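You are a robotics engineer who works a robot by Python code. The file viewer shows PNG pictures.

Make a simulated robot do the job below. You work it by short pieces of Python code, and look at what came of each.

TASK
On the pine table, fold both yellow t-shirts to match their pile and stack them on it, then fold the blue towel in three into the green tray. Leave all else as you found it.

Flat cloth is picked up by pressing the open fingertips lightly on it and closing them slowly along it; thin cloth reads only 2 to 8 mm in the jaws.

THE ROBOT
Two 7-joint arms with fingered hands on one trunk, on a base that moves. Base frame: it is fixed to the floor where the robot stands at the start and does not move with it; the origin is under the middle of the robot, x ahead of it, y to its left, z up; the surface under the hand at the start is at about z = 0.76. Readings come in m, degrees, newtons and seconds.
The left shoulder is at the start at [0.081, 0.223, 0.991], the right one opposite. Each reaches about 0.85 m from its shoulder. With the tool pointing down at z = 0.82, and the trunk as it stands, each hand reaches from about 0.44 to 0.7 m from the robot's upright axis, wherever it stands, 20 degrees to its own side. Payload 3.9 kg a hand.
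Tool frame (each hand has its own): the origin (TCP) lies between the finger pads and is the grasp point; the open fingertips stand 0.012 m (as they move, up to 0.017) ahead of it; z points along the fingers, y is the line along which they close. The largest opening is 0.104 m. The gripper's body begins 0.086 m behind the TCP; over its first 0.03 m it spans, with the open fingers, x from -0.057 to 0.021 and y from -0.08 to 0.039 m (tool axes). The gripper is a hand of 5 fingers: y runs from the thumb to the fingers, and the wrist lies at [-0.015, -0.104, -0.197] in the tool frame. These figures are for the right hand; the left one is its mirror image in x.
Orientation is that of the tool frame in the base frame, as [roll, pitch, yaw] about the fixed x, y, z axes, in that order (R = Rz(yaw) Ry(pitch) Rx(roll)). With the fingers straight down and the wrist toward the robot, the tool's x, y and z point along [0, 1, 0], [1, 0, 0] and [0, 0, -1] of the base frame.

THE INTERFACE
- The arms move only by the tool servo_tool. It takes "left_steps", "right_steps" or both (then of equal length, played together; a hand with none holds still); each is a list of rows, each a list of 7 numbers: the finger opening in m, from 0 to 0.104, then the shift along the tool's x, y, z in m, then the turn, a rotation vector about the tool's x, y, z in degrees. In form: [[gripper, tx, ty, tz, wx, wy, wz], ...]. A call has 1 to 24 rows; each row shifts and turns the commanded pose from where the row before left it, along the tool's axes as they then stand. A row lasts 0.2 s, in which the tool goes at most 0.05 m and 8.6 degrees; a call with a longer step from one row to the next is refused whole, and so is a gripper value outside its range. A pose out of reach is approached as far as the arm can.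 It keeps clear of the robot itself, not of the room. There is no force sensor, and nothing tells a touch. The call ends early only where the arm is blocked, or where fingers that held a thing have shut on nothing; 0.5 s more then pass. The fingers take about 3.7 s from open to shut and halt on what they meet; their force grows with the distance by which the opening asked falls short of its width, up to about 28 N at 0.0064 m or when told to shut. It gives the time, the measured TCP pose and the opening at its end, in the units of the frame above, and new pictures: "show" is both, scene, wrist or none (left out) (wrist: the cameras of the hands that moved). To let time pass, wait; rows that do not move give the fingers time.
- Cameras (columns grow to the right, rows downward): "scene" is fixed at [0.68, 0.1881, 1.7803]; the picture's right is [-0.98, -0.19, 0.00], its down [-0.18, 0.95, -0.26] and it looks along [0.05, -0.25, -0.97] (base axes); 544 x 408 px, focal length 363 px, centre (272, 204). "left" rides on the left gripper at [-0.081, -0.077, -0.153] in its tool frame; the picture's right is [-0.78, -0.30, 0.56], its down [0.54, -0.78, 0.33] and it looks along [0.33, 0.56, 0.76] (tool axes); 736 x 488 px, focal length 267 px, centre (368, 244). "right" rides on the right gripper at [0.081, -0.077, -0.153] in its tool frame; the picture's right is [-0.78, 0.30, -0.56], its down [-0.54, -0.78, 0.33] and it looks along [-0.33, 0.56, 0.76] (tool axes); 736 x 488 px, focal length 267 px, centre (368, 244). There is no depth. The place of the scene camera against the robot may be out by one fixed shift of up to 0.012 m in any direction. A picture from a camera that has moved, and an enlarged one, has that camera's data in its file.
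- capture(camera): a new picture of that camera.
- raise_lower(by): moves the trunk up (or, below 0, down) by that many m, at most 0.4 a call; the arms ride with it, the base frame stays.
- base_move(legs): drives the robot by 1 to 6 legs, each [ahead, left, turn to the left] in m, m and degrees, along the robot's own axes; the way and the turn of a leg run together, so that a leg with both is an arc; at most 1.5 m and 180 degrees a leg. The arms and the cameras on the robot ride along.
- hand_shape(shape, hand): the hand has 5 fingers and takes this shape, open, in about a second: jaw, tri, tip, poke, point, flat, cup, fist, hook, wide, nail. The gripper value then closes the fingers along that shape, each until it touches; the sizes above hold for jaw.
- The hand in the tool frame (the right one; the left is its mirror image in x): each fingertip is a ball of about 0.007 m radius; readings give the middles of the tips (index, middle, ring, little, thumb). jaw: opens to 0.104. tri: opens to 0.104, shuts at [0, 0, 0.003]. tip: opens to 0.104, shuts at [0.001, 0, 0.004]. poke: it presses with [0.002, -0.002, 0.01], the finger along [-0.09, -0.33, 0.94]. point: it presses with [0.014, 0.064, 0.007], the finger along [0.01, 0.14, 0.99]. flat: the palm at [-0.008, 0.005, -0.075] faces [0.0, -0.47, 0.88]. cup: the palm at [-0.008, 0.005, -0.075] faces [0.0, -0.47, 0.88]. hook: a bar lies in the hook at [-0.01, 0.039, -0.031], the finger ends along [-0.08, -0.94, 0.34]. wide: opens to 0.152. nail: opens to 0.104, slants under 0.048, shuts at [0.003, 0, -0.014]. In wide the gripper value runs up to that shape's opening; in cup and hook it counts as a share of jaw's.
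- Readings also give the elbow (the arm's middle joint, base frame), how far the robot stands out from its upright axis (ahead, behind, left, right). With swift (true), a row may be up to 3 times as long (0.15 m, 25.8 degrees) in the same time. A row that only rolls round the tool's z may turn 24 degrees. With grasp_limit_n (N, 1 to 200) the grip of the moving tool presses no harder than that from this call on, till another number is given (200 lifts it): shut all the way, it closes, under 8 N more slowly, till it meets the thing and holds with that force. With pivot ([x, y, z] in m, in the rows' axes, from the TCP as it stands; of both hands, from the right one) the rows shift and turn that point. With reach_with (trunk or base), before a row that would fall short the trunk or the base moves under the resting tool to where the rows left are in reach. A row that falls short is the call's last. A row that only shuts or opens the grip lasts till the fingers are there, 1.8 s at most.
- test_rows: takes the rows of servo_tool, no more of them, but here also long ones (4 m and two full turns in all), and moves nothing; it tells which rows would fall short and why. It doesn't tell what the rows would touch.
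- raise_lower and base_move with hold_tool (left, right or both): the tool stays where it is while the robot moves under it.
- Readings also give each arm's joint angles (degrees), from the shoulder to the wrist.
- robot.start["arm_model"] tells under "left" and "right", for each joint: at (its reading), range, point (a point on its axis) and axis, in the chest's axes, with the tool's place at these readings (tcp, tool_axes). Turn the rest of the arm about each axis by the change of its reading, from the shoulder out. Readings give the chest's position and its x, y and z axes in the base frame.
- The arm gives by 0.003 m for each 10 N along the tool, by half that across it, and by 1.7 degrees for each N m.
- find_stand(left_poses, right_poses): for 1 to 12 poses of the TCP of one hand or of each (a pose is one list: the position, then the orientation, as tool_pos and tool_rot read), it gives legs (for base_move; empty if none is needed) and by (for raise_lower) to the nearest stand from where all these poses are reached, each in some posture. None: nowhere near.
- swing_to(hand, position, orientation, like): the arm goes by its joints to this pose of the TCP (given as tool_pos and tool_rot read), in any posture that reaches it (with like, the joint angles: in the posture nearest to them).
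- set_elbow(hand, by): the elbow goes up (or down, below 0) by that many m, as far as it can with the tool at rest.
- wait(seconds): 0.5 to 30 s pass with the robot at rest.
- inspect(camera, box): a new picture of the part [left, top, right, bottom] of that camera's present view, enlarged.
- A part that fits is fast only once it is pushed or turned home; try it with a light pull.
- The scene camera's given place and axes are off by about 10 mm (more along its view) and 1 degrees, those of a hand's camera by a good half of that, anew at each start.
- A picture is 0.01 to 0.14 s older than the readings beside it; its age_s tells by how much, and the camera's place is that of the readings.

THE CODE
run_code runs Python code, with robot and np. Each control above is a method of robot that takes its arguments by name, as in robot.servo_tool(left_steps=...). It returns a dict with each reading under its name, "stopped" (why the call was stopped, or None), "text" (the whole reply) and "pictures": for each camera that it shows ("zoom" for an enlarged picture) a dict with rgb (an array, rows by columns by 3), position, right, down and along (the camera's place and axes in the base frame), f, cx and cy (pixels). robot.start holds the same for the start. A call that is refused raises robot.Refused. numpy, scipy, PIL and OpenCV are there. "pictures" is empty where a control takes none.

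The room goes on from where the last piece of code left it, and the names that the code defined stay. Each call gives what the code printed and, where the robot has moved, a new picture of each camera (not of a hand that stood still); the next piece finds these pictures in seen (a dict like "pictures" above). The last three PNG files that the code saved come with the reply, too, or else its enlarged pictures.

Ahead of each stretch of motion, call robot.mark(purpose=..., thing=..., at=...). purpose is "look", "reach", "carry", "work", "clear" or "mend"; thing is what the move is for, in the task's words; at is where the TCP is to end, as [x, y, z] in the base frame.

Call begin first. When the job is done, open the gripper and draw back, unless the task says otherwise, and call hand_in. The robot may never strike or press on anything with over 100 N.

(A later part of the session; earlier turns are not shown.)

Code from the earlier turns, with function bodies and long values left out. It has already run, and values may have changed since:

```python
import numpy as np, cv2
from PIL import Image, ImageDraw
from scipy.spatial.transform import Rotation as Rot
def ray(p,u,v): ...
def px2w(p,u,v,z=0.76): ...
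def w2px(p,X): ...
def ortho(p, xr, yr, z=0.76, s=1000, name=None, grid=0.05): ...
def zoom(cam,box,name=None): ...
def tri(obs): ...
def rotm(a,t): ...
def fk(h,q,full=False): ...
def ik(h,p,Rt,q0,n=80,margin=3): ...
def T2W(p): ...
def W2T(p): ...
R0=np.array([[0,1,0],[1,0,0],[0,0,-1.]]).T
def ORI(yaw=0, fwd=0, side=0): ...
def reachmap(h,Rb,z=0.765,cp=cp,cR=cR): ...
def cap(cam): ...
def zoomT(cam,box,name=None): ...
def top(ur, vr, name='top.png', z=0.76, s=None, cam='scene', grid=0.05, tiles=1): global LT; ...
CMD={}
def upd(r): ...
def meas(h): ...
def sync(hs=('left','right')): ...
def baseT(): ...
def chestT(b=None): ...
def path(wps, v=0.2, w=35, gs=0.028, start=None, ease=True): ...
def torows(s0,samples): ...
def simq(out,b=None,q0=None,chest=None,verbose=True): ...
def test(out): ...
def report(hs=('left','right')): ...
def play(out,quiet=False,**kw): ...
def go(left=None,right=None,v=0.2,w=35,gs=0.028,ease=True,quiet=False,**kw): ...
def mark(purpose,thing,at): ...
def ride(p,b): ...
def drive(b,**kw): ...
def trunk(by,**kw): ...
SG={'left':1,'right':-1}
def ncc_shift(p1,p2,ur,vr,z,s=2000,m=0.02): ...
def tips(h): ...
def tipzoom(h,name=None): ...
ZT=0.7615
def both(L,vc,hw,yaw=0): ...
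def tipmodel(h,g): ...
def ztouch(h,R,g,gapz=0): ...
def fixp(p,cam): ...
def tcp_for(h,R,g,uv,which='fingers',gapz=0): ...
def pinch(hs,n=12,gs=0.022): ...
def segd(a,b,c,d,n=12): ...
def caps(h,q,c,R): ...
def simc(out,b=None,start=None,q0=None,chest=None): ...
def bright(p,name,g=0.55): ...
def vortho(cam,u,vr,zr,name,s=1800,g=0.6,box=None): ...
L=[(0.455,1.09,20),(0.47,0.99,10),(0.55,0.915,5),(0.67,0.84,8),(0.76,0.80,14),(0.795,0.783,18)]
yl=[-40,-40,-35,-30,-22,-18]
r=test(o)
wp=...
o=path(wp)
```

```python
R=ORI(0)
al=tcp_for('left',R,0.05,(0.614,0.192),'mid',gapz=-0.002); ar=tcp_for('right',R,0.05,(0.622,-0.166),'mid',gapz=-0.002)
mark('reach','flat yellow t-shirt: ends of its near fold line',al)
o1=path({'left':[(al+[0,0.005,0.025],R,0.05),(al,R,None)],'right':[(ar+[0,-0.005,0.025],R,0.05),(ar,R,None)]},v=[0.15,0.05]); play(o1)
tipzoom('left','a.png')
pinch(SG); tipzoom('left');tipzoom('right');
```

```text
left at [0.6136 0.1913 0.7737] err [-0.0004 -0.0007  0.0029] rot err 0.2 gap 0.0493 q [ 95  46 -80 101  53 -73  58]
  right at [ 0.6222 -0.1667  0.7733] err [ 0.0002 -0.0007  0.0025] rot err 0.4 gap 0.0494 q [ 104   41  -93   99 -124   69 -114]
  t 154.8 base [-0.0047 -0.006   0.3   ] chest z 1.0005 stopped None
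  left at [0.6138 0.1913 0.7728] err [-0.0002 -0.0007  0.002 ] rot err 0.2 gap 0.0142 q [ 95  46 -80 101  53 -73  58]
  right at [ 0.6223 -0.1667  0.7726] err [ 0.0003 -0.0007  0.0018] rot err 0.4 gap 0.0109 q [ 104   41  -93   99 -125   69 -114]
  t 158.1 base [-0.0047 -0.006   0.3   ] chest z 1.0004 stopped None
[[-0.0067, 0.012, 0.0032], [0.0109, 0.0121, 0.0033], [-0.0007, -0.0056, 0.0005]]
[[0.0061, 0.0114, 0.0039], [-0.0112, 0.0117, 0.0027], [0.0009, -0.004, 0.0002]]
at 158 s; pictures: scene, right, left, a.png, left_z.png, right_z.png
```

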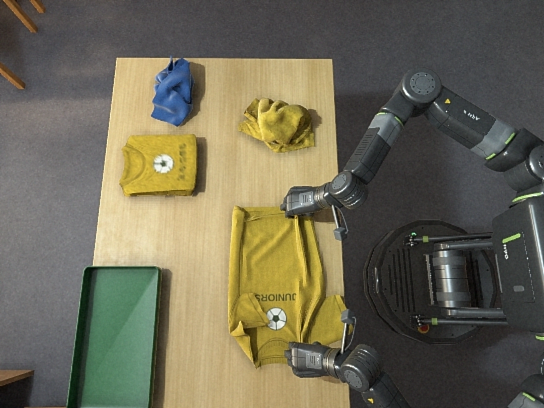

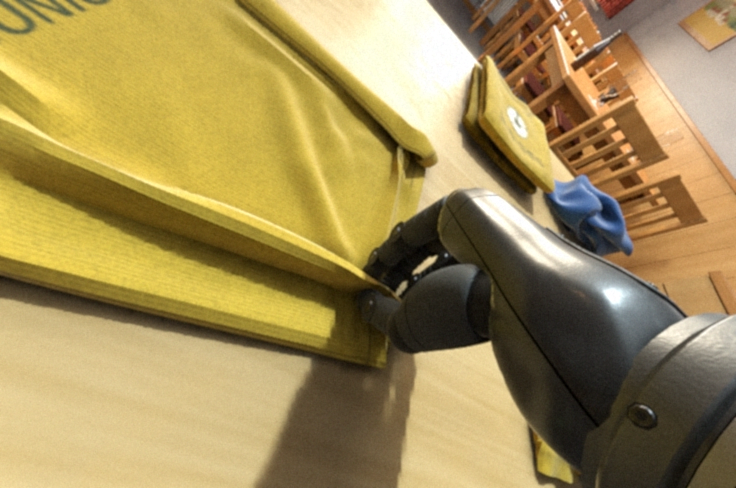

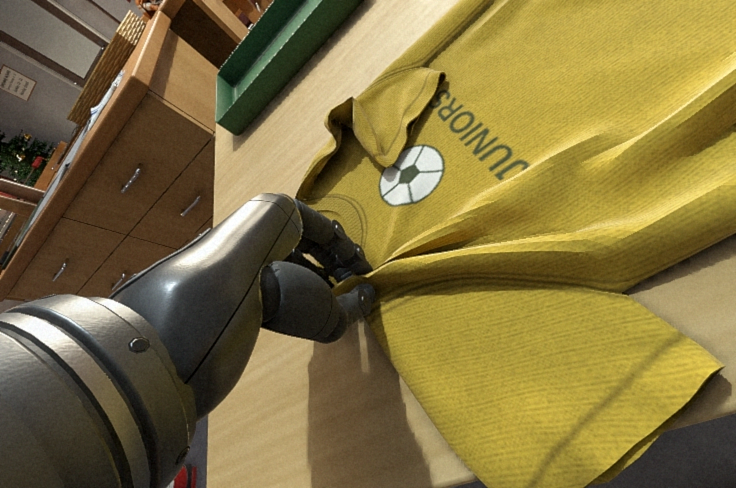

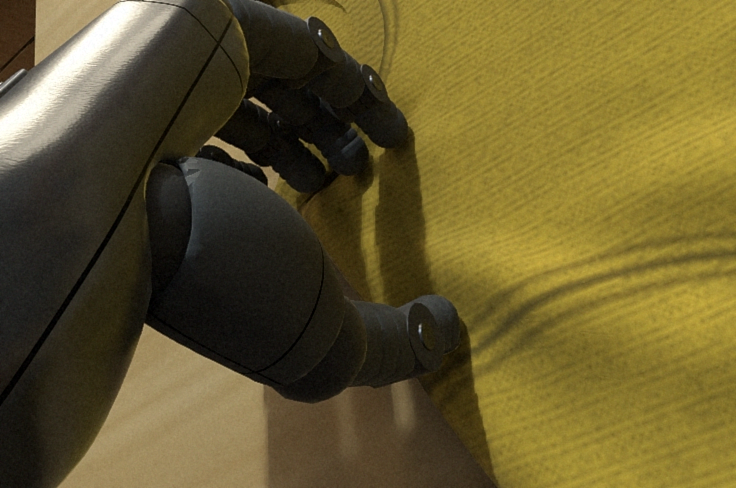

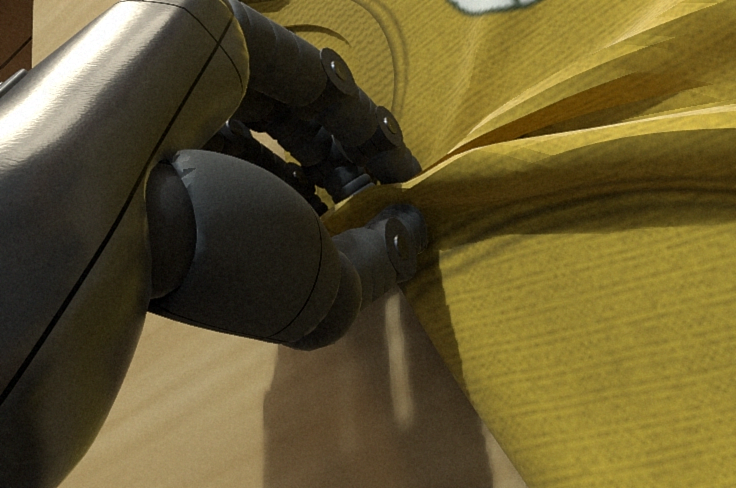

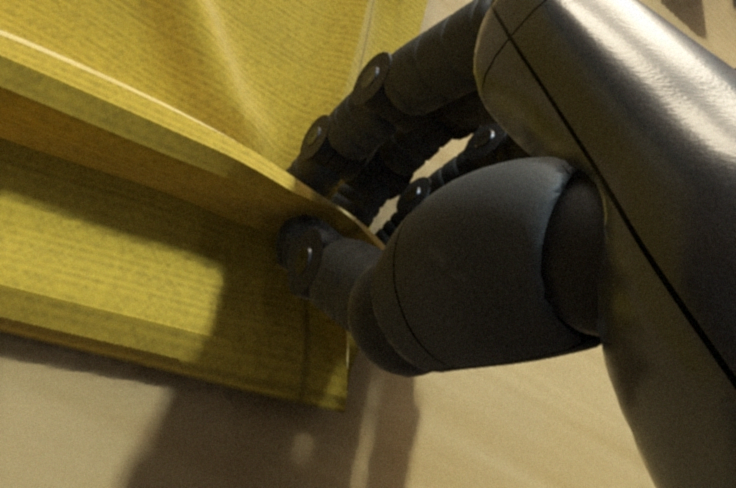

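```python
mark('work','flat yellow t-shirt: lift it by the fold line',(0.48,0.185,1.14))
wp=both([(0.618,0.82,0,None),(0.60,0.97,3,None),(0.54,1.10,12,None),(0.475,1.14,22,None)],0.006,0.180)
o=path(wp,v=[0.1,0.18,0.18,0.12]); simc(o); r=test(o)
if 'every row' in r['text']: play(o)
zoom('scene',[280,150,420,380],'a.png');
```

```text
n 15 clear (np.float64(0.153), 'cam', 'cam', 0) low (np.float64(0.876), 'left', 'wrist', 0)
   left bad [] min [  95.   42.  -80.   98.   53. -104.   52.] max [133.  47. -60. 115.  74. -73.  61.]
   right bad [] min [ 105.   41.  -93.   98. -123.   69. -123.] max [ 143.   47.  -73.  115. -102.   98. -115.]
every row is in reach
left fingertips at the last pose, as now bent (base frame): [[0.445, 0.267, 1.143], [0.441, 0.284, 1.142], [0.437, 0.299, 1.144], [0.43, 0.313, 1.156], [0.427, 0.269, 1.139]]
right fingertips at the last pose, as now bent (base frame): [[0.509, -0.076, 1.141], [0.513, -0.093, 1.142], [0.511, -0.109, 1.142], [0.511, -0.124, 1.155], [0.495, -0.084, 1.138]]
  left at [0.4739 0.1861 1.1395] err [-0.0011  0.0001 -0.0005] rot err 0.2 gap 0.0142 q [ 133   47  -60  116   74 -104   61]
  right at [ 0.4747 -0.1751  1.1404] err [-0.0003 -0.0011  0.0004] rot err 0.3 gap 0.0086 q [ 143   47  -72  115 -102   98 -115]
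  t 162.2 base [-0.0047 -0.006   0.3   ] chest z 0.9998 stopped None
at 162 s; pictures: scene, right, left, a.png
```

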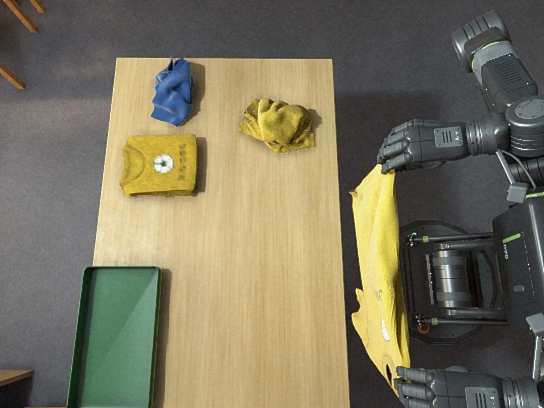

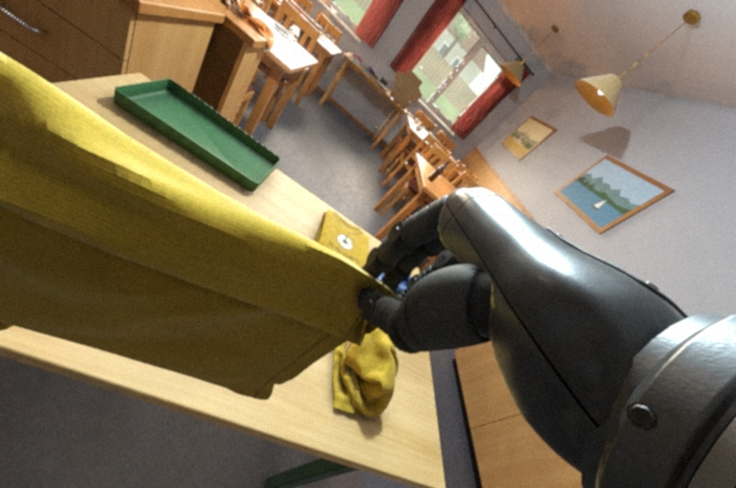

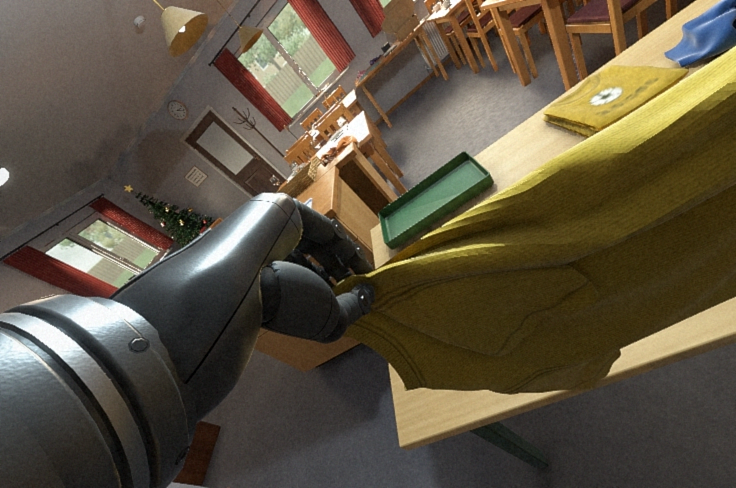

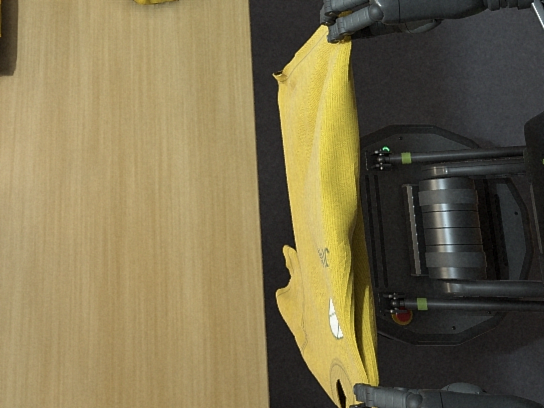

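```python
mark('work','flat yellow t-shirt: lay the far side down first',(0.765,0.187,0.925))
wp=both([(0.462,1.04,8,None),(0.468,0.945,-3,None),(0.55,0.925,-3,None),(0.67,0.93,0,None),(0.765,0.928,0,None)],0.006,0.1815)
o=path(wp,v=[0.15,0.15,0.12,0.15,0.12]); simc(o); r=test(o)
if 'every row' in r['text']: play(o)
top((0.44,0.90),(-0.30,0.32),'b.png',z=0.765,tiles=2);
```

```text
n 20 clear (np.float64(0.155), 'cam', 'cam', 0) low (np.float64(0.976), 'left', 'fore', 10)
   left bad [] min [ 110.   18.  -75.   43.   66. -104.   24.] max [132.  53. -60. 124.  80. -74.  67.]
   right bad [] min [ 116.   18.  -86.   44. -108.   70. -152.] max [ 142.   51.  -73.  124.  -97.   98. -109.]
every row is in reach
left fingertips at the last pose, as now bent (base frame): [[0.73, 0.322, 0.926], [0.726, 0.339, 0.927], [0.722, 0.355, 0.928], [0.72, 0.369, 0.941], [0.713, 0.324, 0.929]]
right fingertips at the last pose, as now bent (base frame): [[0.794, -0.022, 0.925], [0.797, -0.04, 0.926], [0.796, -0.056, 0.928], [0.801, -0.071, 0.941], [0.78, -0.031, 0.928]]
  left at [0.7651 0.1875 0.9285] err [0.0001 0.     0.0005] rot err 0.1 gap 0.0086 q [113  20 -76  46  67 -74  26]
  right at [ 0.7651 -0.1754  0.9293] err [0.0001 0.0001 0.0013] rot err 0.2 gap 0.0083 q [ 116   19  -86   46 -105   71 -151]
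  t 167.1 base [-0.0047 -0.006   0.3   ] chest z 0.9998 stopped None
b.png u=0.900-row/1774, v=0.320-col/1774
at 167 s; pictures: scene, right, left, b.png
```

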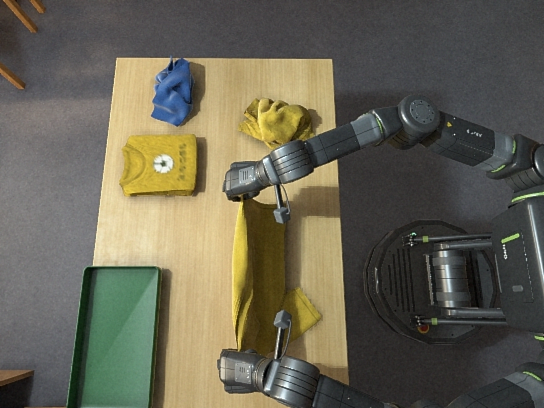

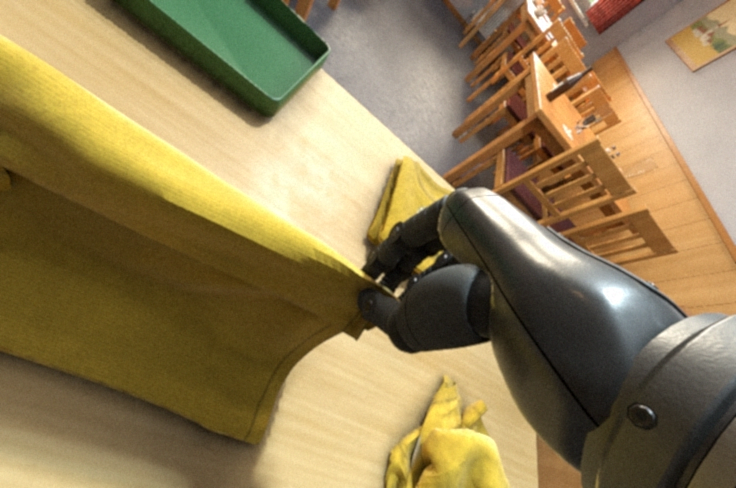

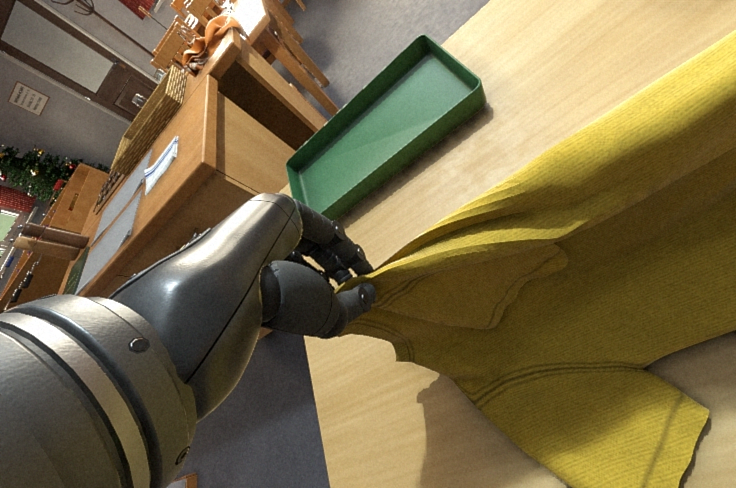

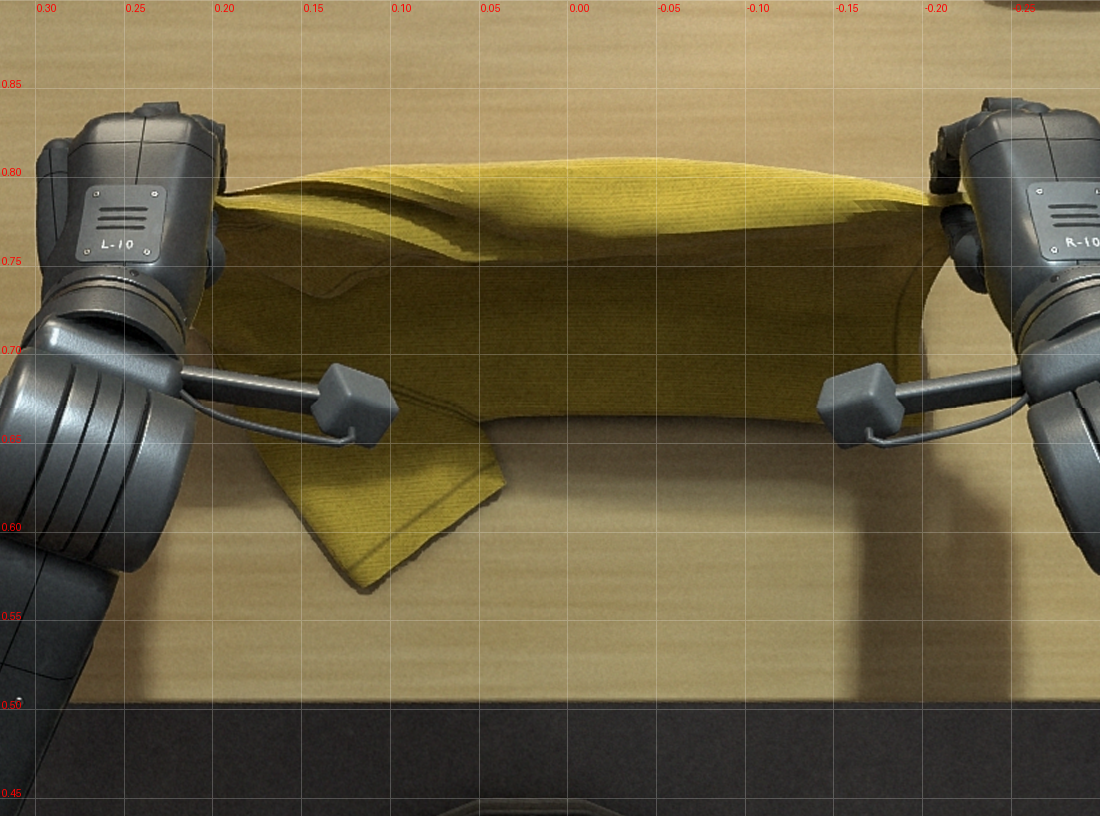

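```python
mark('work','flat yellow t-shirt: drape the body over its sides',(0.58,0.187,0.78))
wp=both([(0.735,0.915,2,None),(0.68,0.902,7,None),(0.632,0.868,13,None),(0.598,0.825,20,None),(0.582,0.787,25,None)],0.006,0.1815)
o=path(wp,v=[0.09,0.11,0.11,0.1,0.07]); simc(o); r=test(o)
if 'every row' in r['text']: play(o)
top((0.44,0.90),(-0.30,0.32),'b.png',z=0.77,tiles=2);
```

```text
n 14 clear (np.float64(0.157), 'cam', 'cam', 13) low (np.float64(0.841), 'left', 'wrist', 13)
   left bad [] min [ 88.  21. -85.  50.  17. -75.  28.] max [112.  55. -76. 124.  67. -70.  81.]
   right bad [] min [ 100.   21. -124.   50. -161.   66. -148.] max [ 122.   52.  -86.  124. -106.   71.  -74.]
every row is in reach
left fingertips at the last pose, as now bent (base frame): [[0.551, 0.288, 0.79], [0.546, 0.305, 0.79], [0.539, 0.321, 0.791], [0.532, 0.334, 0.802], [0.534, 0.289, 0.785]]
right fingertips at the last pose, as now bent (base frame): [[0.615, -0.056, 0.789], [0.618, -0.074, 0.79], [0.617, -0.09, 0.79], [0.616, -0.106, 0.802], [0.602, -0.065, 0.785]]
  left at [0.5818 0.1871 0.7869] err [-0.0002 -0.0004 -0.0001] rot err 0.3 gap 0.0086 q [ 90  55 -86 124  18 -70  82]
  right at [ 0.5821 -0.1761  0.7874] err [ 0.0001 -0.0006  0.0004] rot err 0.2 gap 0.0085 q [ 100   52  -98  124 -162   71  -91]
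  t 171.0 base [-0.0047 -0.006   0.3   ] chest z 0.9996 stopped None
b.png u=0.900-row/1774, v=0.320-col/1774
at 171 s; pictures: scene, right, left, b.png
```

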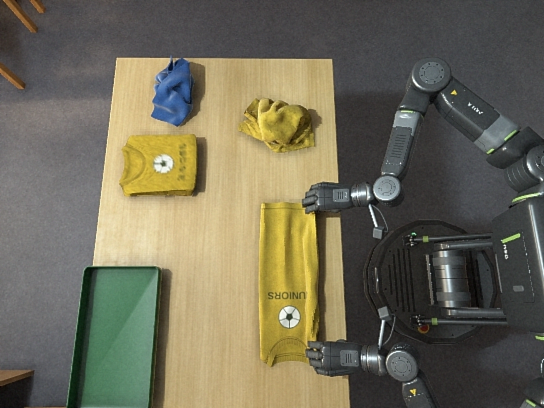

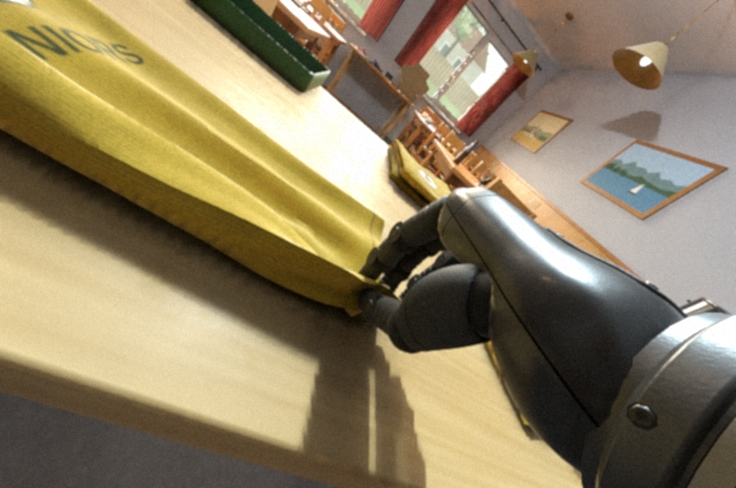

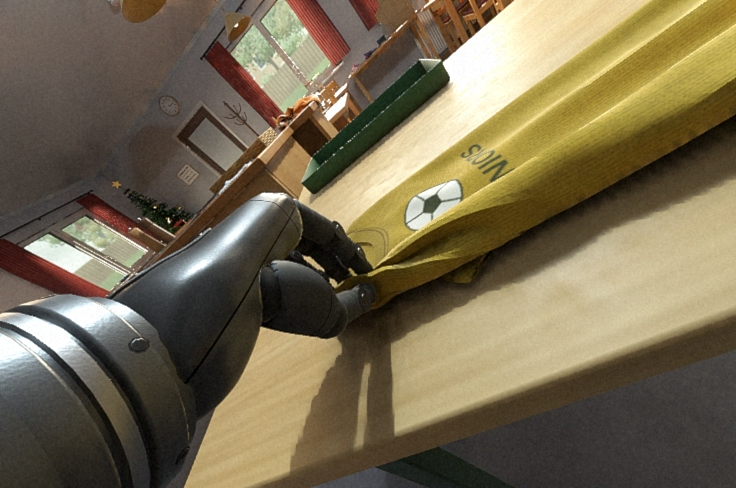

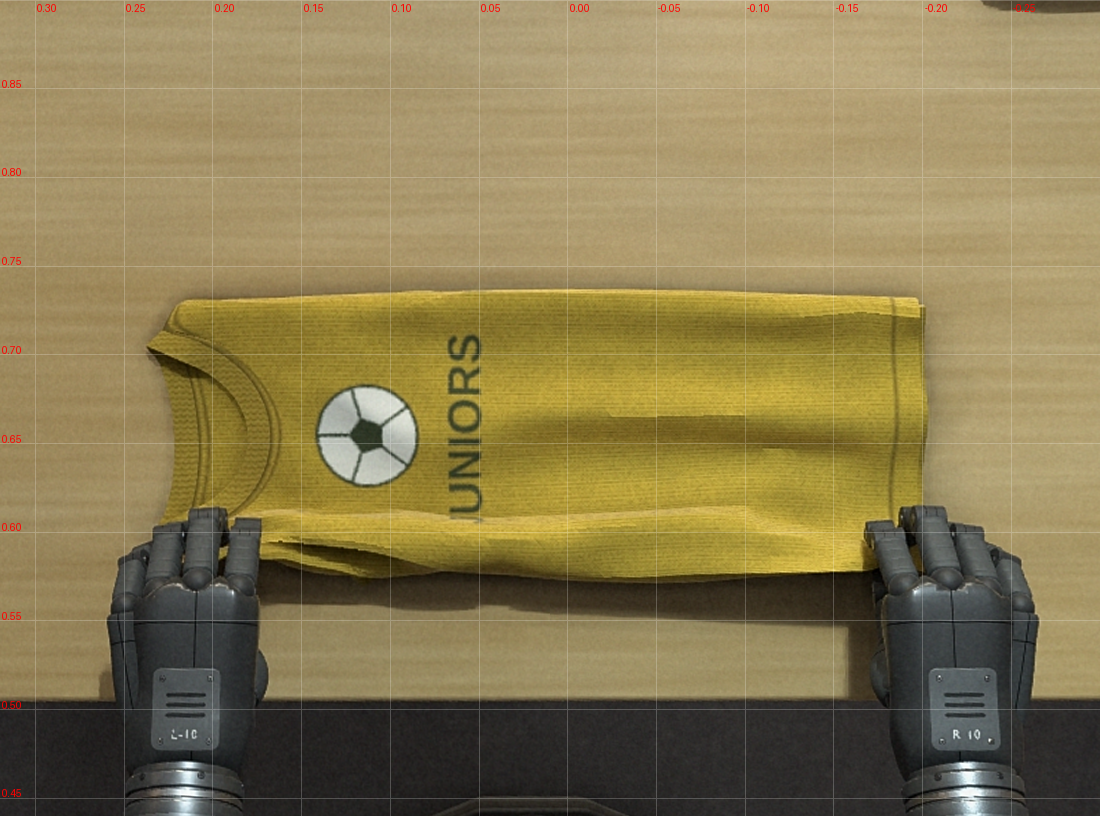

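```python
wp=both([(0.569,0.781,40,None)],0.006,0.1825)
o=path(wp,v=0.04,w=20); simc(o); r=test(o)
if 'every row' in r['text']: play(o)
top((0.48,0.78),(-0.28,0.30),'b.png',z=0.77,tiles=2);
```

```text
n 5 clear (np.float64(0.123), 'cam', 'cam', 4) low (np.float64(0.798), 'left', 'wrist', 4)
   left bad [] min [ 80.  55. -89. 124. -11. -71.  83.] max [ 88.  57. -86. 128.  14. -70.  93.]
   right bad [(0, 0.007), (1, 0.02), (2, 0.032), (3, 0.043), (4, 0.049)] min [ 130.   24. -144.  124. -161.   64.  -64.] max [ 136.   40. -136.  127. -161.   80.  -46.]
right hand would fall short: row 2, 3, 4 (row 2: joint 5 at its end (1 is at the shoulder); short by 0.004 m and 4.0 degrees; another posture of the arm reaches the last pose; with reach_with the robot looks for a place from which the rows are in reach)
left fingertips at the last pose, as now bent (base frame): [[0.538, 0.287, 0.787], [0.532, 0.303, 0.787], [0.525, 0.319, 0.787], [0.515, 0.331, 0.797], [0.522, 0.289, 0.778]]
right fingertips at the last pose, as now bent (base frame): [[0.602, -0.06, 0.786], [0.605, -0.077, 0.786], [0.603, -0.094, 0.785], [0.599, -0.11, 0.797], [0.59, -0.068, 0.778]]
b.png u=0.780-row/1897, v=0.300-col/1897
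at 171 s; pictures: scene, b.png
```

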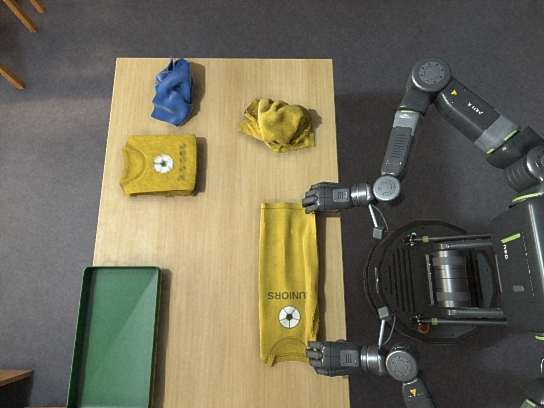

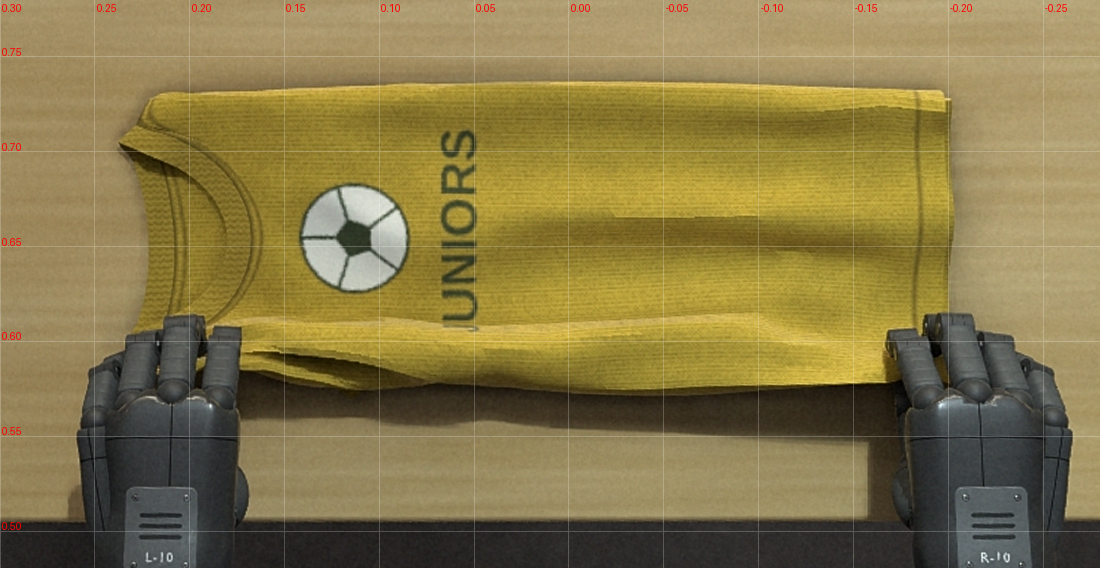

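```python
wp=both([(0.569,0.782,22,None)],0.006,0.183)
o=path(wp,v=0.04,w=20); r=test(o)
if 'every row' in r['text']:
    play(o,quiet=True)
    top((0.48,0.78),(-0.28,0.30),'a.png',z=0.77,tiles=2)
    mark('clear','flat yellow t-shirt',(0.55,0.2,0.84))
    go(**both([(0.560,0.782,19,0.028)],0.006,0.183),ease=False,quiet=True)
    go(**both([(0.533,0.783,10,None),(0.53,0.83,3,0.04)],0.006,0.183),v=[0.06,0.1])
top((0.48,0.78),(-0.28,0.30),'b.png',z=0.77,tiles=2);
```

```text
every row is in reach
left fingertips at the last pose, as now bent (base frame): [[0.538, 0.287, 0.784], [0.533, 0.304, 0.784], [0.526, 0.32, 0.786], [0.52, 0.333, 0.797], [0.521, 0.289, 0.78]]
right fingertips at the last pose, as now bent (base frame): [[0.603, -0.06, 0.783], [0.606, -0.078, 0.784], [0.604, -0.094, 0.784], [0.604, -0.11, 0.797], [0.589, -0.069, 0.78]]
a.png u=0.780-row/1897, v=0.300-col/1897
  left at [0.5294 0.1886 0.8301] err [-0.0006 -0.0004  0.0001] rot err 0.3 gap 0.039 q [101  54 -80 123  55 -82  69]
  right at [ 0.5303 -0.1775  0.831 ] err [ 0.0003 -0.0005  0.001 ] rot err 0.3 gap 0.0389 q [ 112   52  -92  123 -123   78 -105]
  t 175.5 base [-0.0047 -0.006   0.3   ] chest z 1.0005 stopped None
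b.png u=0.780-row/1897, v=0.300-col/1897
at 176 s; pictures: scene, right, left, a.png, b.png
```

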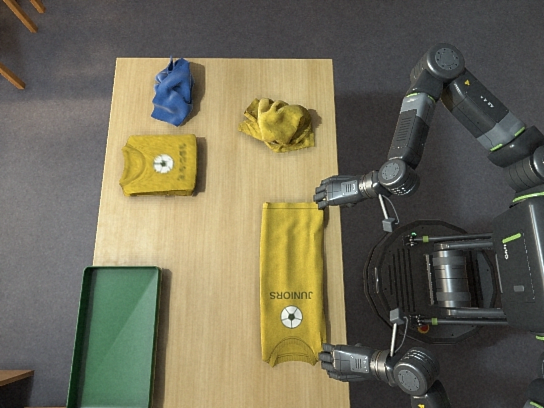

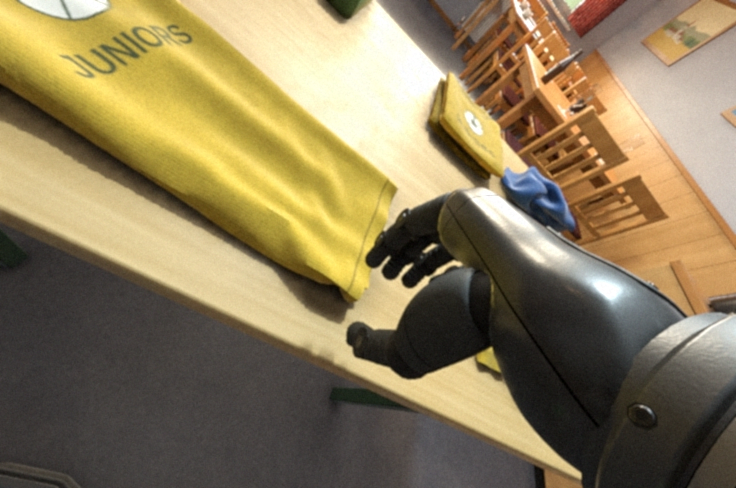

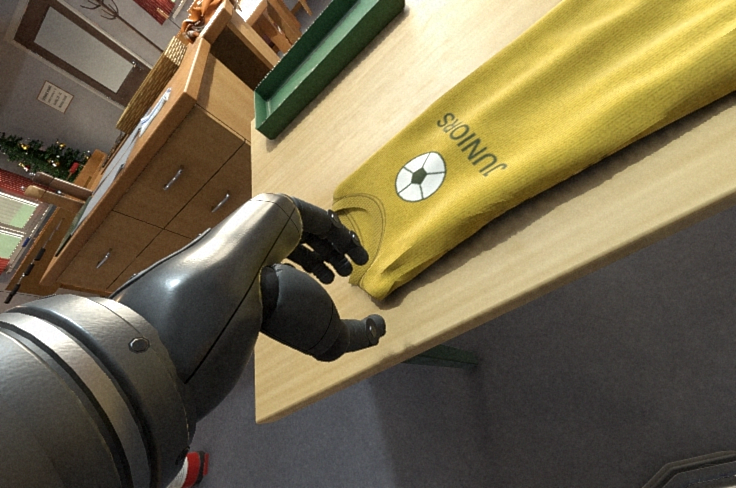

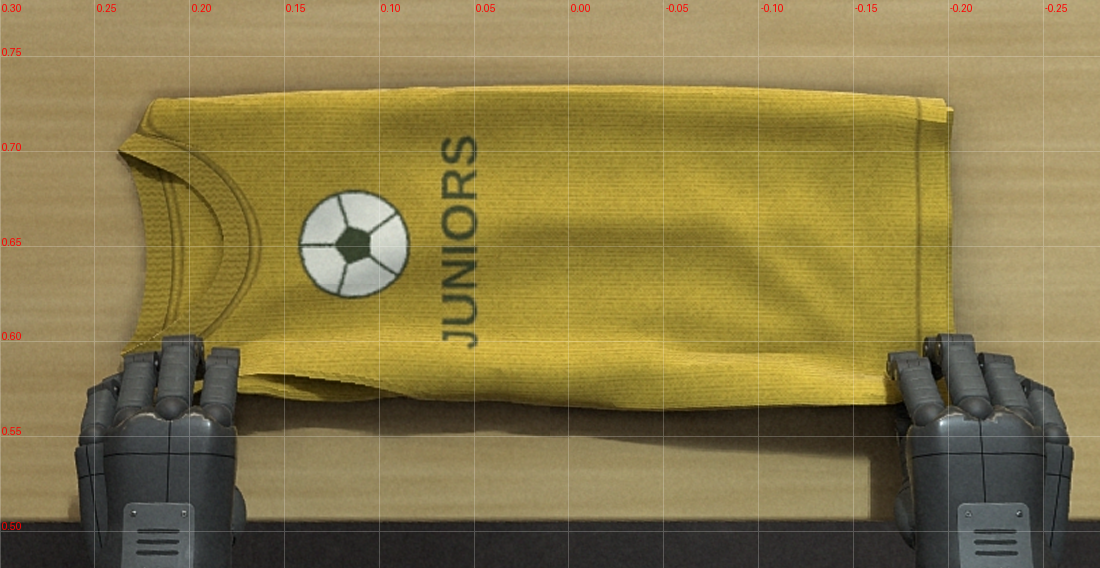

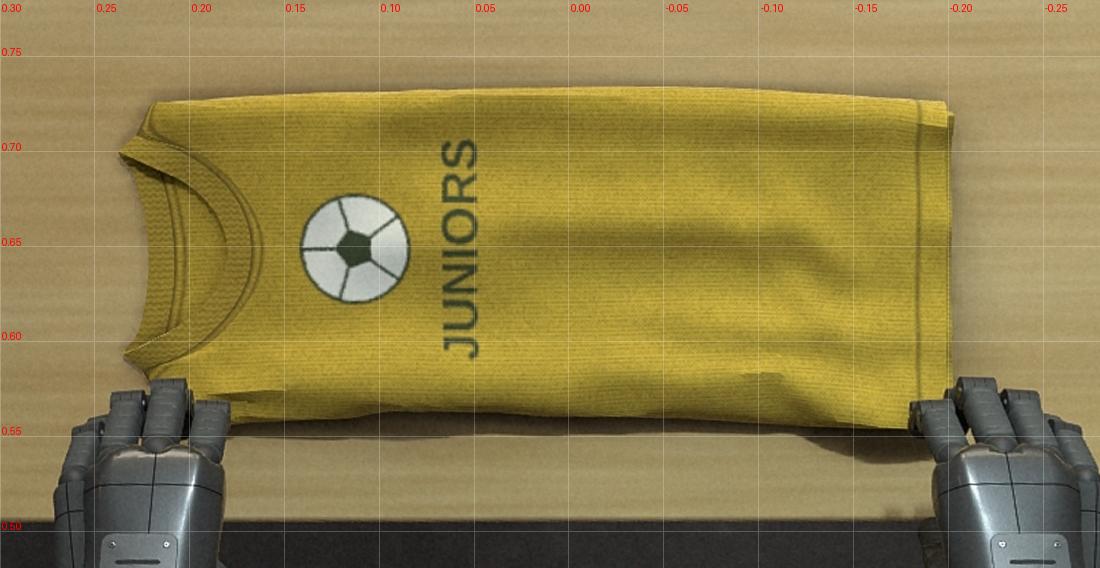

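```python
q0={'left':np.array([98,35,-72,105,55,-80,55.]),'right':np.array([100,35,-80,105,-122,75,-120.])}
for b in [(0.27,-0.40,62),(0.28,-0.36,60),(0.29,-0.40,68),(0.29,-0.36,65),(0.27,-0.33,55)]:
  for yl,yr in((72,100),(68,95)):
    Rl=ORI(yl);Rr=ORI(yr)
    st={'left':(np.array([0.586,0.012,0.775]),Rl,0.05),'right':(np.array([0.709,0.012,0.775]),Rr,0.05)}
    o={h:[st[h]]*2 for h in st}; print(b,yl,yr); simc(o,b,start=st,q0=q0)
```

```text
(0.27, -0.4, 62) 72 100
n 2 clear (np.float64(-0.035), 'cam', 'cam', 0) low (np.float64(0.873), 'left', 'wrist', 0)
   left bad [] min [  93.    1.  -82.   96.   42. -105.   95.] max [  93.    1.  -82.   96.   42. -105.   95.]
   right bad [] min [  95.   56.  -81.  104. -102.   56. -168.] max [  95.   56.  -81.  104. -102.   56. -168.]
(0.27, -0.4, 62) 68 95
n 2 clear (np.float64(-0.026), 'cam', 'cam', 1) low (np.float64(0.873), 'left', 'wrist', 0)
   left bad [] min [  93.    3.  -82.   97.   42. -102.   92.] max [  93.    3.  -82.   97.   42. -102.   92.]
   right bad [] min [  95.   56.  -81.  106. -107.   57. -160.] max [  95.   56.  -81.  106. -107.   57. -160.]
(0.28, -0.36, 60) 72 100
n 2 clear (np.float64(-0.035), 'cam', 'cam', 1) low (np.float64(0.873), 'left', 'wrist', 0)
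   left bad [] min [  92.    1.  -82.  103.   43. -111.  102.] max [  92.    1.  -82.  103.   43. -111.  102.]
   right bad [] min [  94.   59.  -81.  112. -104.   56. -165.] max [  94.   59.  -81.  112. -104.   56. -165.]
(0.28, -0.36, 60) 68 95
n 2 clear (np.float64(-0.026), 'cam', 'cam', 1) low (np.float64(0.873), 'left', 'wrist', 0)
   left bad [] min [  92.    3.  -82.  104.   43. -109.   99.] max [  92.    3.  -82.  104.   43. -109.   99.]
   right bad [] min [  94.   58.  -81.  113. -108.   58. -157.] max [  94.   58.  -81.  113. -108.   58. -157.]
(0.29, -0.4, 68) 72 100
n 2 clear (np.float64(-0.035), 'cam', 'cam', 1) low (np.float64(0.873), 'left', 'wrist', 0)
   left bad [] min [  93.   -3.  -83.   95.   42. -103.   93.] max [  93.   -3.  -83.   95.   42. -103.   93.]
   right bad [] min [  94.   65.  -80.  112. -105.   56. -162.] max [  94.   65.  -80.  112. -105.   56. -162.]
(0.29, -0.4, 68) 68 95
n 2 clear (np.float64(-0.026), 'cam', 'cam', 1) low (np.float64(0.873), 'left', 'wrist', 0)
   left bad [] min [  94.   -2.  -83.   96.   42. -101.   90.] max [  94.   -2.  -83.   96.   42. -101.   90.]
   right bad [] min [  94.   64.  -80.  113. -109.   58. -154.] max [  94.   64.  -80.  113. -109.   58. -154.]
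(0.29, -0.36, 65) 72 100
n 2 clear (np.float64(-0.035), 'cam', 'cam', 1) low (np.float64(0.873), 'left', 'wrist', 0)
   left bad [] min [  93.   -3.  -83.  101.   43. -109.  100.] max [  93.   -3.  -83.  101.   43. -109.  100.]
   right bad [] min [  94.   66.  -81.  117. -105.   56. -162.] max [  94.   66.  -81.  117. -105.   56. -162.]
(0.29, -0.36, 65) 68 95
n 2 clear (np.float64(-0.026), 'cam', 'cam', 1) low (np.float64(0.873), 'left', 'wrist', 0)
   left bad [] min [  93.   -2.  -83.  102.   43. -107.   97.] max [  93.   -2.  -83.  102.   43. -107.   97.]
   right bad [] min [  94.   66.  -81.  119. -110.   57. -154.] max [  94.   66.  -81.  119. -110.   57. -154.]
(0.27, -0.33, 55) 72 100
n 2 clear (np.float64(-0.035), 'cam', 'cam', 0) low (np.float64(0.873), 'left', 'wrist', 0)
   left bad [] min [  97.    3.  -87.  106.   49. -112.  112.] max [  97.    3.  -87.  106.   49. -112.  112.]
   right bad [] min [  95.   56.  -81.  111. -102.   56. -169.] max [  95.   56.  -81.  111. -102.   56. -169.]
(0.27, -0.33, 55) 68 95
n 2 clear (np.float64(-0.026), 'cam', 'cam', 1) low (np.float64(0.873), 'left', 'wrist', 0)
   left bad [] min [  94.    4.  -84.  108.   46. -112.  106.] max [  94.    4.  -84.  108.   46. -112.  106.]
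   right bad [] min [  95.   56.  -81.  113. -106.   57. -161.] max [  95.   56.  -81.  113. -106.   57. -161.]
at 176 s; pictures: none, as the robot has not moved
```

```python
for b in [(0.28,-0.42,68),(0.29,-0.42,72),(0.30,-0.44,75)]:
  for yl,yr,ln in((66,106,8),(68,108,10)):
    Rl=ORI(yl,ln);Rr=ORI(yr,-ln)
    st={'left':(np.array([0.585,0.012,0.775]),Rl,0.05),'right':(np.array([0.710,0.012,0.775]),Rr,0.05)}
    o={h:[st[h]]*2 for h in st}; print(b,yl,yr,ln); simc(o,b,start=st,q0=q0)
print(tipmodel('left',0.06)@Rl.T,tipmodel('right',0.06)@Rr.T)
# table legs
pl=cap('left');pr=cap('right')
print(px2w(pl,475,366,0),px2w(pr,332,396,0),px2w(pr,22,258,0),px2w(pl,255,422,ZT))
```

```text
(0.28, -0.42, 68) 66 106 8
n 2 clear (np.float64(0.002), 'cam', 'cam', 1) low (np.float64(0.866), 'left', 'wrist', 1)
   left bad [] min [ 91.   3. -82.  99.  37. -93.  90.] max [ 91.   3. -82.  99.  37. -93.  90.]
   right bad [(0, 0.023), (1, 0.023)] min [ 113.   63. -106.  106.  -90.   42. -169.] max [ 113.   63. -106.  106.  -90.   42. -169.]
(0.28, -0.42, 68) 68 108 10
n 2 clear (np.float64(0.002), 'cam', 'cam', 1) low (np.float64(0.864), 'left', 'wrist', 1)
   left bad [] min [ 90.   4. -82. 100.  36. -93.  93.] max [ 90.   4. -82. 100.  36. -93.  93.]
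   right bad [(0, 0.034), (1, 0.034)] min [ 112.   63. -104.  106.  -90.   41. -169.] max [ 112.   63. -104.  106.  -90.   41. -169.]
(0.29, -0.42, 72) 66 106 8
n 2 clear (np.float64(0.007), 'cam', 'cam', 0) low (np.float64(0.866), 'left', 'wrist', 1)
   left bad [] min [ 91.  -0. -82.  97.  38. -91.  88.] max [ 91.  -0. -82.  97.  38. -91.  88.]
   right bad [(0, 0.018), (1, 0.018)] min [ 115.   69. -108.  109.  -90.   42. -169.] max [ 115.   69. -108.  109.  -90.   42. -169.]
(0.29, -0.42, 72) 68 108 10
n 2 clear (np.float64(0.007), 'cam', 'cam', 0) low (np.float64(0.864), 'left', 'wrist', 1)
   left bad [] min [ 91.   0. -82.  98.  36. -91.  91.] max [ 91.   0. -82.  98.  36. -91.  91.]
   right bad [(0, 0.028), (1, 0.028)] min [ 113.   69. -106.  109.  -90.   41. -169.] max [ 113.   69. -106.  109.  -90.   41. -169.]
(0.3, -0.44, 75) 66 106 8
n 2 clear (np.float64(0.011), 'cam', 'cam', 0) low (np.float64(0.866), 'left', 'wrist', 1)
   left bad [] min [ 92.  -1. -82.  94.  38. -88.  85.] max [ 92.  -1. -82.  94.  38. -88.  85.]
   right bad [(0, 0.014), (1, 0.014)] min [ 114.   70. -106.  108.  -90.   43. -169.] max [ 114.   70. -106.  108.  -90.   43. -169.]
(0.3, -0.44, 75) 68 108 10
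n 2 clear (np.float64(0.011), 'cam', 'cam', 0) low (np.float64(0.864), 'left', 'wrist', 1)
   left bad [] min [ 91.  -0. -82.  95.  37. -88.  87.] max [ 91.  -0. -82.  95.  37. -88.  87.]
   right bad [(0, 0.024), (1, 0.024)] min [ 111.   71. -103.  108.  -90.   42. -169.] max [ 111.   71. -103.  108.  -90.   42. -169.]
[[ 0.02    0.0325 -0.0005]
 [ 0.0045  0.0389 -0.0036]
 [-0.0109  0.046  -0.0019]
 [-0.0259  0.0524  0.0076]
 [-0.0135 -0.0352 -0.0054]] [[-0.0177  0.0338 -0.0009]
 [-0.0019  0.0391 -0.004 ]
 [ 0.014   0.0451 -0.0025]
 [ 0.0294  0.0505  0.007 ]
 [ 0.011  -0.0361 -0.005 ]]
[0.5712 0.3345 0.    ] [ 0.5714 -0.6061 -0.    ] [0.5893 0.3292 0.    ] [0.5039 0.4038 0.7615]
at 176 s; pictures: none, as the robot has not moved
```

```python
def ORH(yaw=0,fwd=0,side=0):
    return Rot.from_euler('z',yaw,degrees=True).as_matrix()@Rot.from_euler('y',-fwd,degrees=True).as_matrix()@Rot.from_euler('x',side,degrees=True).as_matrix()@R0
for b in [(0.28,-0.43,68),(0.29,-0.44,73)]:
  for yl,yr,ll,lr in((64,97,13,3),(62,100,12,4),(66,98,14,5)):
    Rl=ORH(yl,0,-ll);Rr=ORH(yr,0,lr)
    st={'left':(np.array([0.583,0.012,0.777]),Rl,0.05),'right':(np.array([0.712,0.012,0.777]),Rr,0.05)}
    o={h:[st[h]]*2 for h in st}; print(b,yl,yr,ll,lr); simc(o,b,start=st,q0=q0)
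print(tipmodel('left',0.055)@Rl.T,tipmodel('right',0.055)@Rr.T)
```

```text
(0.28, -0.43, 68) 64 97 13 3
n 2 clear (np.float64(0.017), 'cam', 'cam', 1) low (np.float64(0.866), 'left', 'fore', 0)
   left bad [] min [ 90.   8. -79.  99.  41. -86.  87.] max [ 90.   8. -79.  99.  41. -86.  87.]
   right bad [] min [  94.   61.  -79.  104. -102.   56. -164.] max [  94.   61.  -79.  104. -102.   56. -164.]
(0.28, -0.43, 68) 62 100 12 4
n 2 clear (np.float64(0.024), 'cam', 'cam', 1) low (np.float64(0.869), 'left', 'wrist', 1)
   left bad [] min [ 90.   8. -79.  99.  42. -85.  85.] max [ 90.   8. -79.  99.  42. -85.  85.]
   right bad [] min [  94.   60.  -79.  102.  -98.   55. -169.] max [  94.   60.  -79.  102.  -98.   55. -169.]
(0.28, -0.43, 68) 66 98 14 5
n 2 clear (np.float64(0.023), 'cam', 'cam', 1) low (np.float64(0.864), 'left', 'fore', 0)
   left bad [] min [ 89.   8. -79. 100.  40. -86.  90.] max [ 89.   8. -79. 100.  40. -86.  90.]
   right bad [] min [  93.   61.  -79.  102.  -98.   55. -167.] max [  93.   61.  -79.  102.  -98.   55. -167.]
(0.29, -0.44, 73) 64 97 13 3
n 2 clear (np.float64(0.017), 'cam', 'cam', 1) low (np.float64(0.868), 'left', 'wrist', 1)
   left bad [] min [ 90.   3. -79.  95.  42. -83.  83.] max [ 90.   3. -79.  95.  42. -83.  83.]
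   right bad [] min [  93.   67.  -79.  107. -103.   55. -161.] max [  93.   67.  -79.  107. -103.   55. -161.]
(0.29, -0.44, 73) 62 100 12 4
n 2 clear (np.float64(0.024), 'cam', 'cam', 0) low (np.float64(0.869), 'left', 'wrist', 1)
   left bad [] min [ 90.   3. -79.  95.  43. -82.  81.] max [ 90.   3. -79.  95.  43. -82.  81.]
   right bad [] min [  93.   67.  -79.  105.  -99.   55. -166.] max [  93.   67.  -79.  105.  -99.   55. -166.]
(0.29, -0.44, 73) 66 98 14 5
n 2 clear (np.float64(0.023), 'cam', 'cam', 1) low (np.float64(0.866), 'left', 'fore', 0)
   left bad [] min [ 90.   3. -79.  96.  41. -83.  86.] max [ 90.   3. -79.  96.  41. -83.  86.]
   right bad [] min [  92.   67.  -78.  106.  -99.   55. -164.] max [  92.   67.  -78.  106.  -99.   55. -164.]
[[ 0.0204  0.0292 -0.0024]
 [ 0.0054  0.0359 -0.0068]
 [-0.0097  0.0437 -0.0067]
 [-0.0248  0.0516  0.0015]
 [-0.0138 -0.0327 -0.0029]] [[-0.0111  0.0338 -0.0035]
 [ 0.0056  0.0361 -0.0052]
 [ 0.0221  0.0395 -0.0024]
 [ 0.0373  0.0426  0.0083]
 [ 0.0047 -0.0352 -0.003 ]]
at 176 s; pictures: none, as the robot has not moved
```

```python
Rl=ORH(66,3,-14);Rr=ORH(98,1,4)
al=tcp_for('left',Rl,0.06,(0.588,0.010),'mid',gapz=0.0); ar=tcp_for('right',Rr,0.06,(0.711,0.013),'mid',gapz=0.0)
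mark('reach','flat yellow t-shirt: middle line of the folded strip',al)
drive((0.28,-0.43,70)); report()
o=path({'left':[((0.47,0.06,0.85),ORH(67,2,-8),None),(al+[-0.004,0,0.035],Rl,0.06)],'right':[((0.69,0.01,0.83),ORH(88,1,2),None),(ar+[0.003,0,0.035],Rr,0.06)]}); simc(o); r=test(o)
if 'every row' in r['text']: play(o)
top((0.50,0.80),(-0.16,0.16),'a.png',cam='left',z=0.772,s=2500)
top((0.50,0.80),(-0.16,0.16),'c.png',cam='right',z=0.772,s=2500);
```

```text
base [ 0.2816 -0.4316 70.    ] None
  left at [0.2847 0.1372 0.8303] err [0. 0. 0.] rot err 0.0 gap 0.039 q [101  54 -80 123  55 -82  69]
  right at [0.6286 0.0111 0.831 ] err [0. 0. 0.] rot err 0.0 gap 0.039 q [ 112   52  -92  123 -123   78 -105]
  t 179.1 base [ 0.2816 -0.4316 70.    ] chest z 1.0005 stopped None
n 10 clear (np.float64(0.026), 'cam', 'cam', 9) low (np.float64(0.894), 'left', 'wrist', 9)
   left bad [] min [ 98.   6. -84. 100.  45. -88.  71.] max [103.  51. -79. 122.  56. -83.  94.]
   right bad [] min [ 107.   53.  -92.  105. -122.   53. -165.] max [ 111.   65.  -91.  122.  -94.   76. -109.]
every row is in reach
left fingertips at the last pose, as now bent (base frame): [[0.585, 0.143, 0.808], [0.569, 0.147, 0.803], [0.553, 0.152, 0.802], [0.537, 0.156, 0.812], [0.566, 0.091, 0.804]]
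right fingertips at the last pose, as now bent (base frame): [[0.685, 0.169, 0.804], [0.701, 0.175, 0.803], [0.717, 0.181, 0.805], [0.732, 0.188, 0.817], [0.709, 0.12, 0.804]]
  left at [0.5846 0.0094 0.8087] err [ 0.0006 -0.0006  0.0003] rot err 0.1 gap 0.0582 q [ 99   6 -84 101  45 -84  94]
  right at [0.7157 0.0124 0.8075] err [ 0.0017 -0.0006 -0.0004] rot err 0.2 gap 0.0578 q [ 106   65  -90  106  -94   54 -164]
  t 182.1 base [ 0.2816 -0.4316 70.    ] chest z 0.9995 stopped None
a.png u=0.800-row/2500, v=0.160-col/2500
c.png u=0.800-row/2500, v=0.160-col/2500
at 182 s; pictures: scene, right, left, a.png, c.png
```

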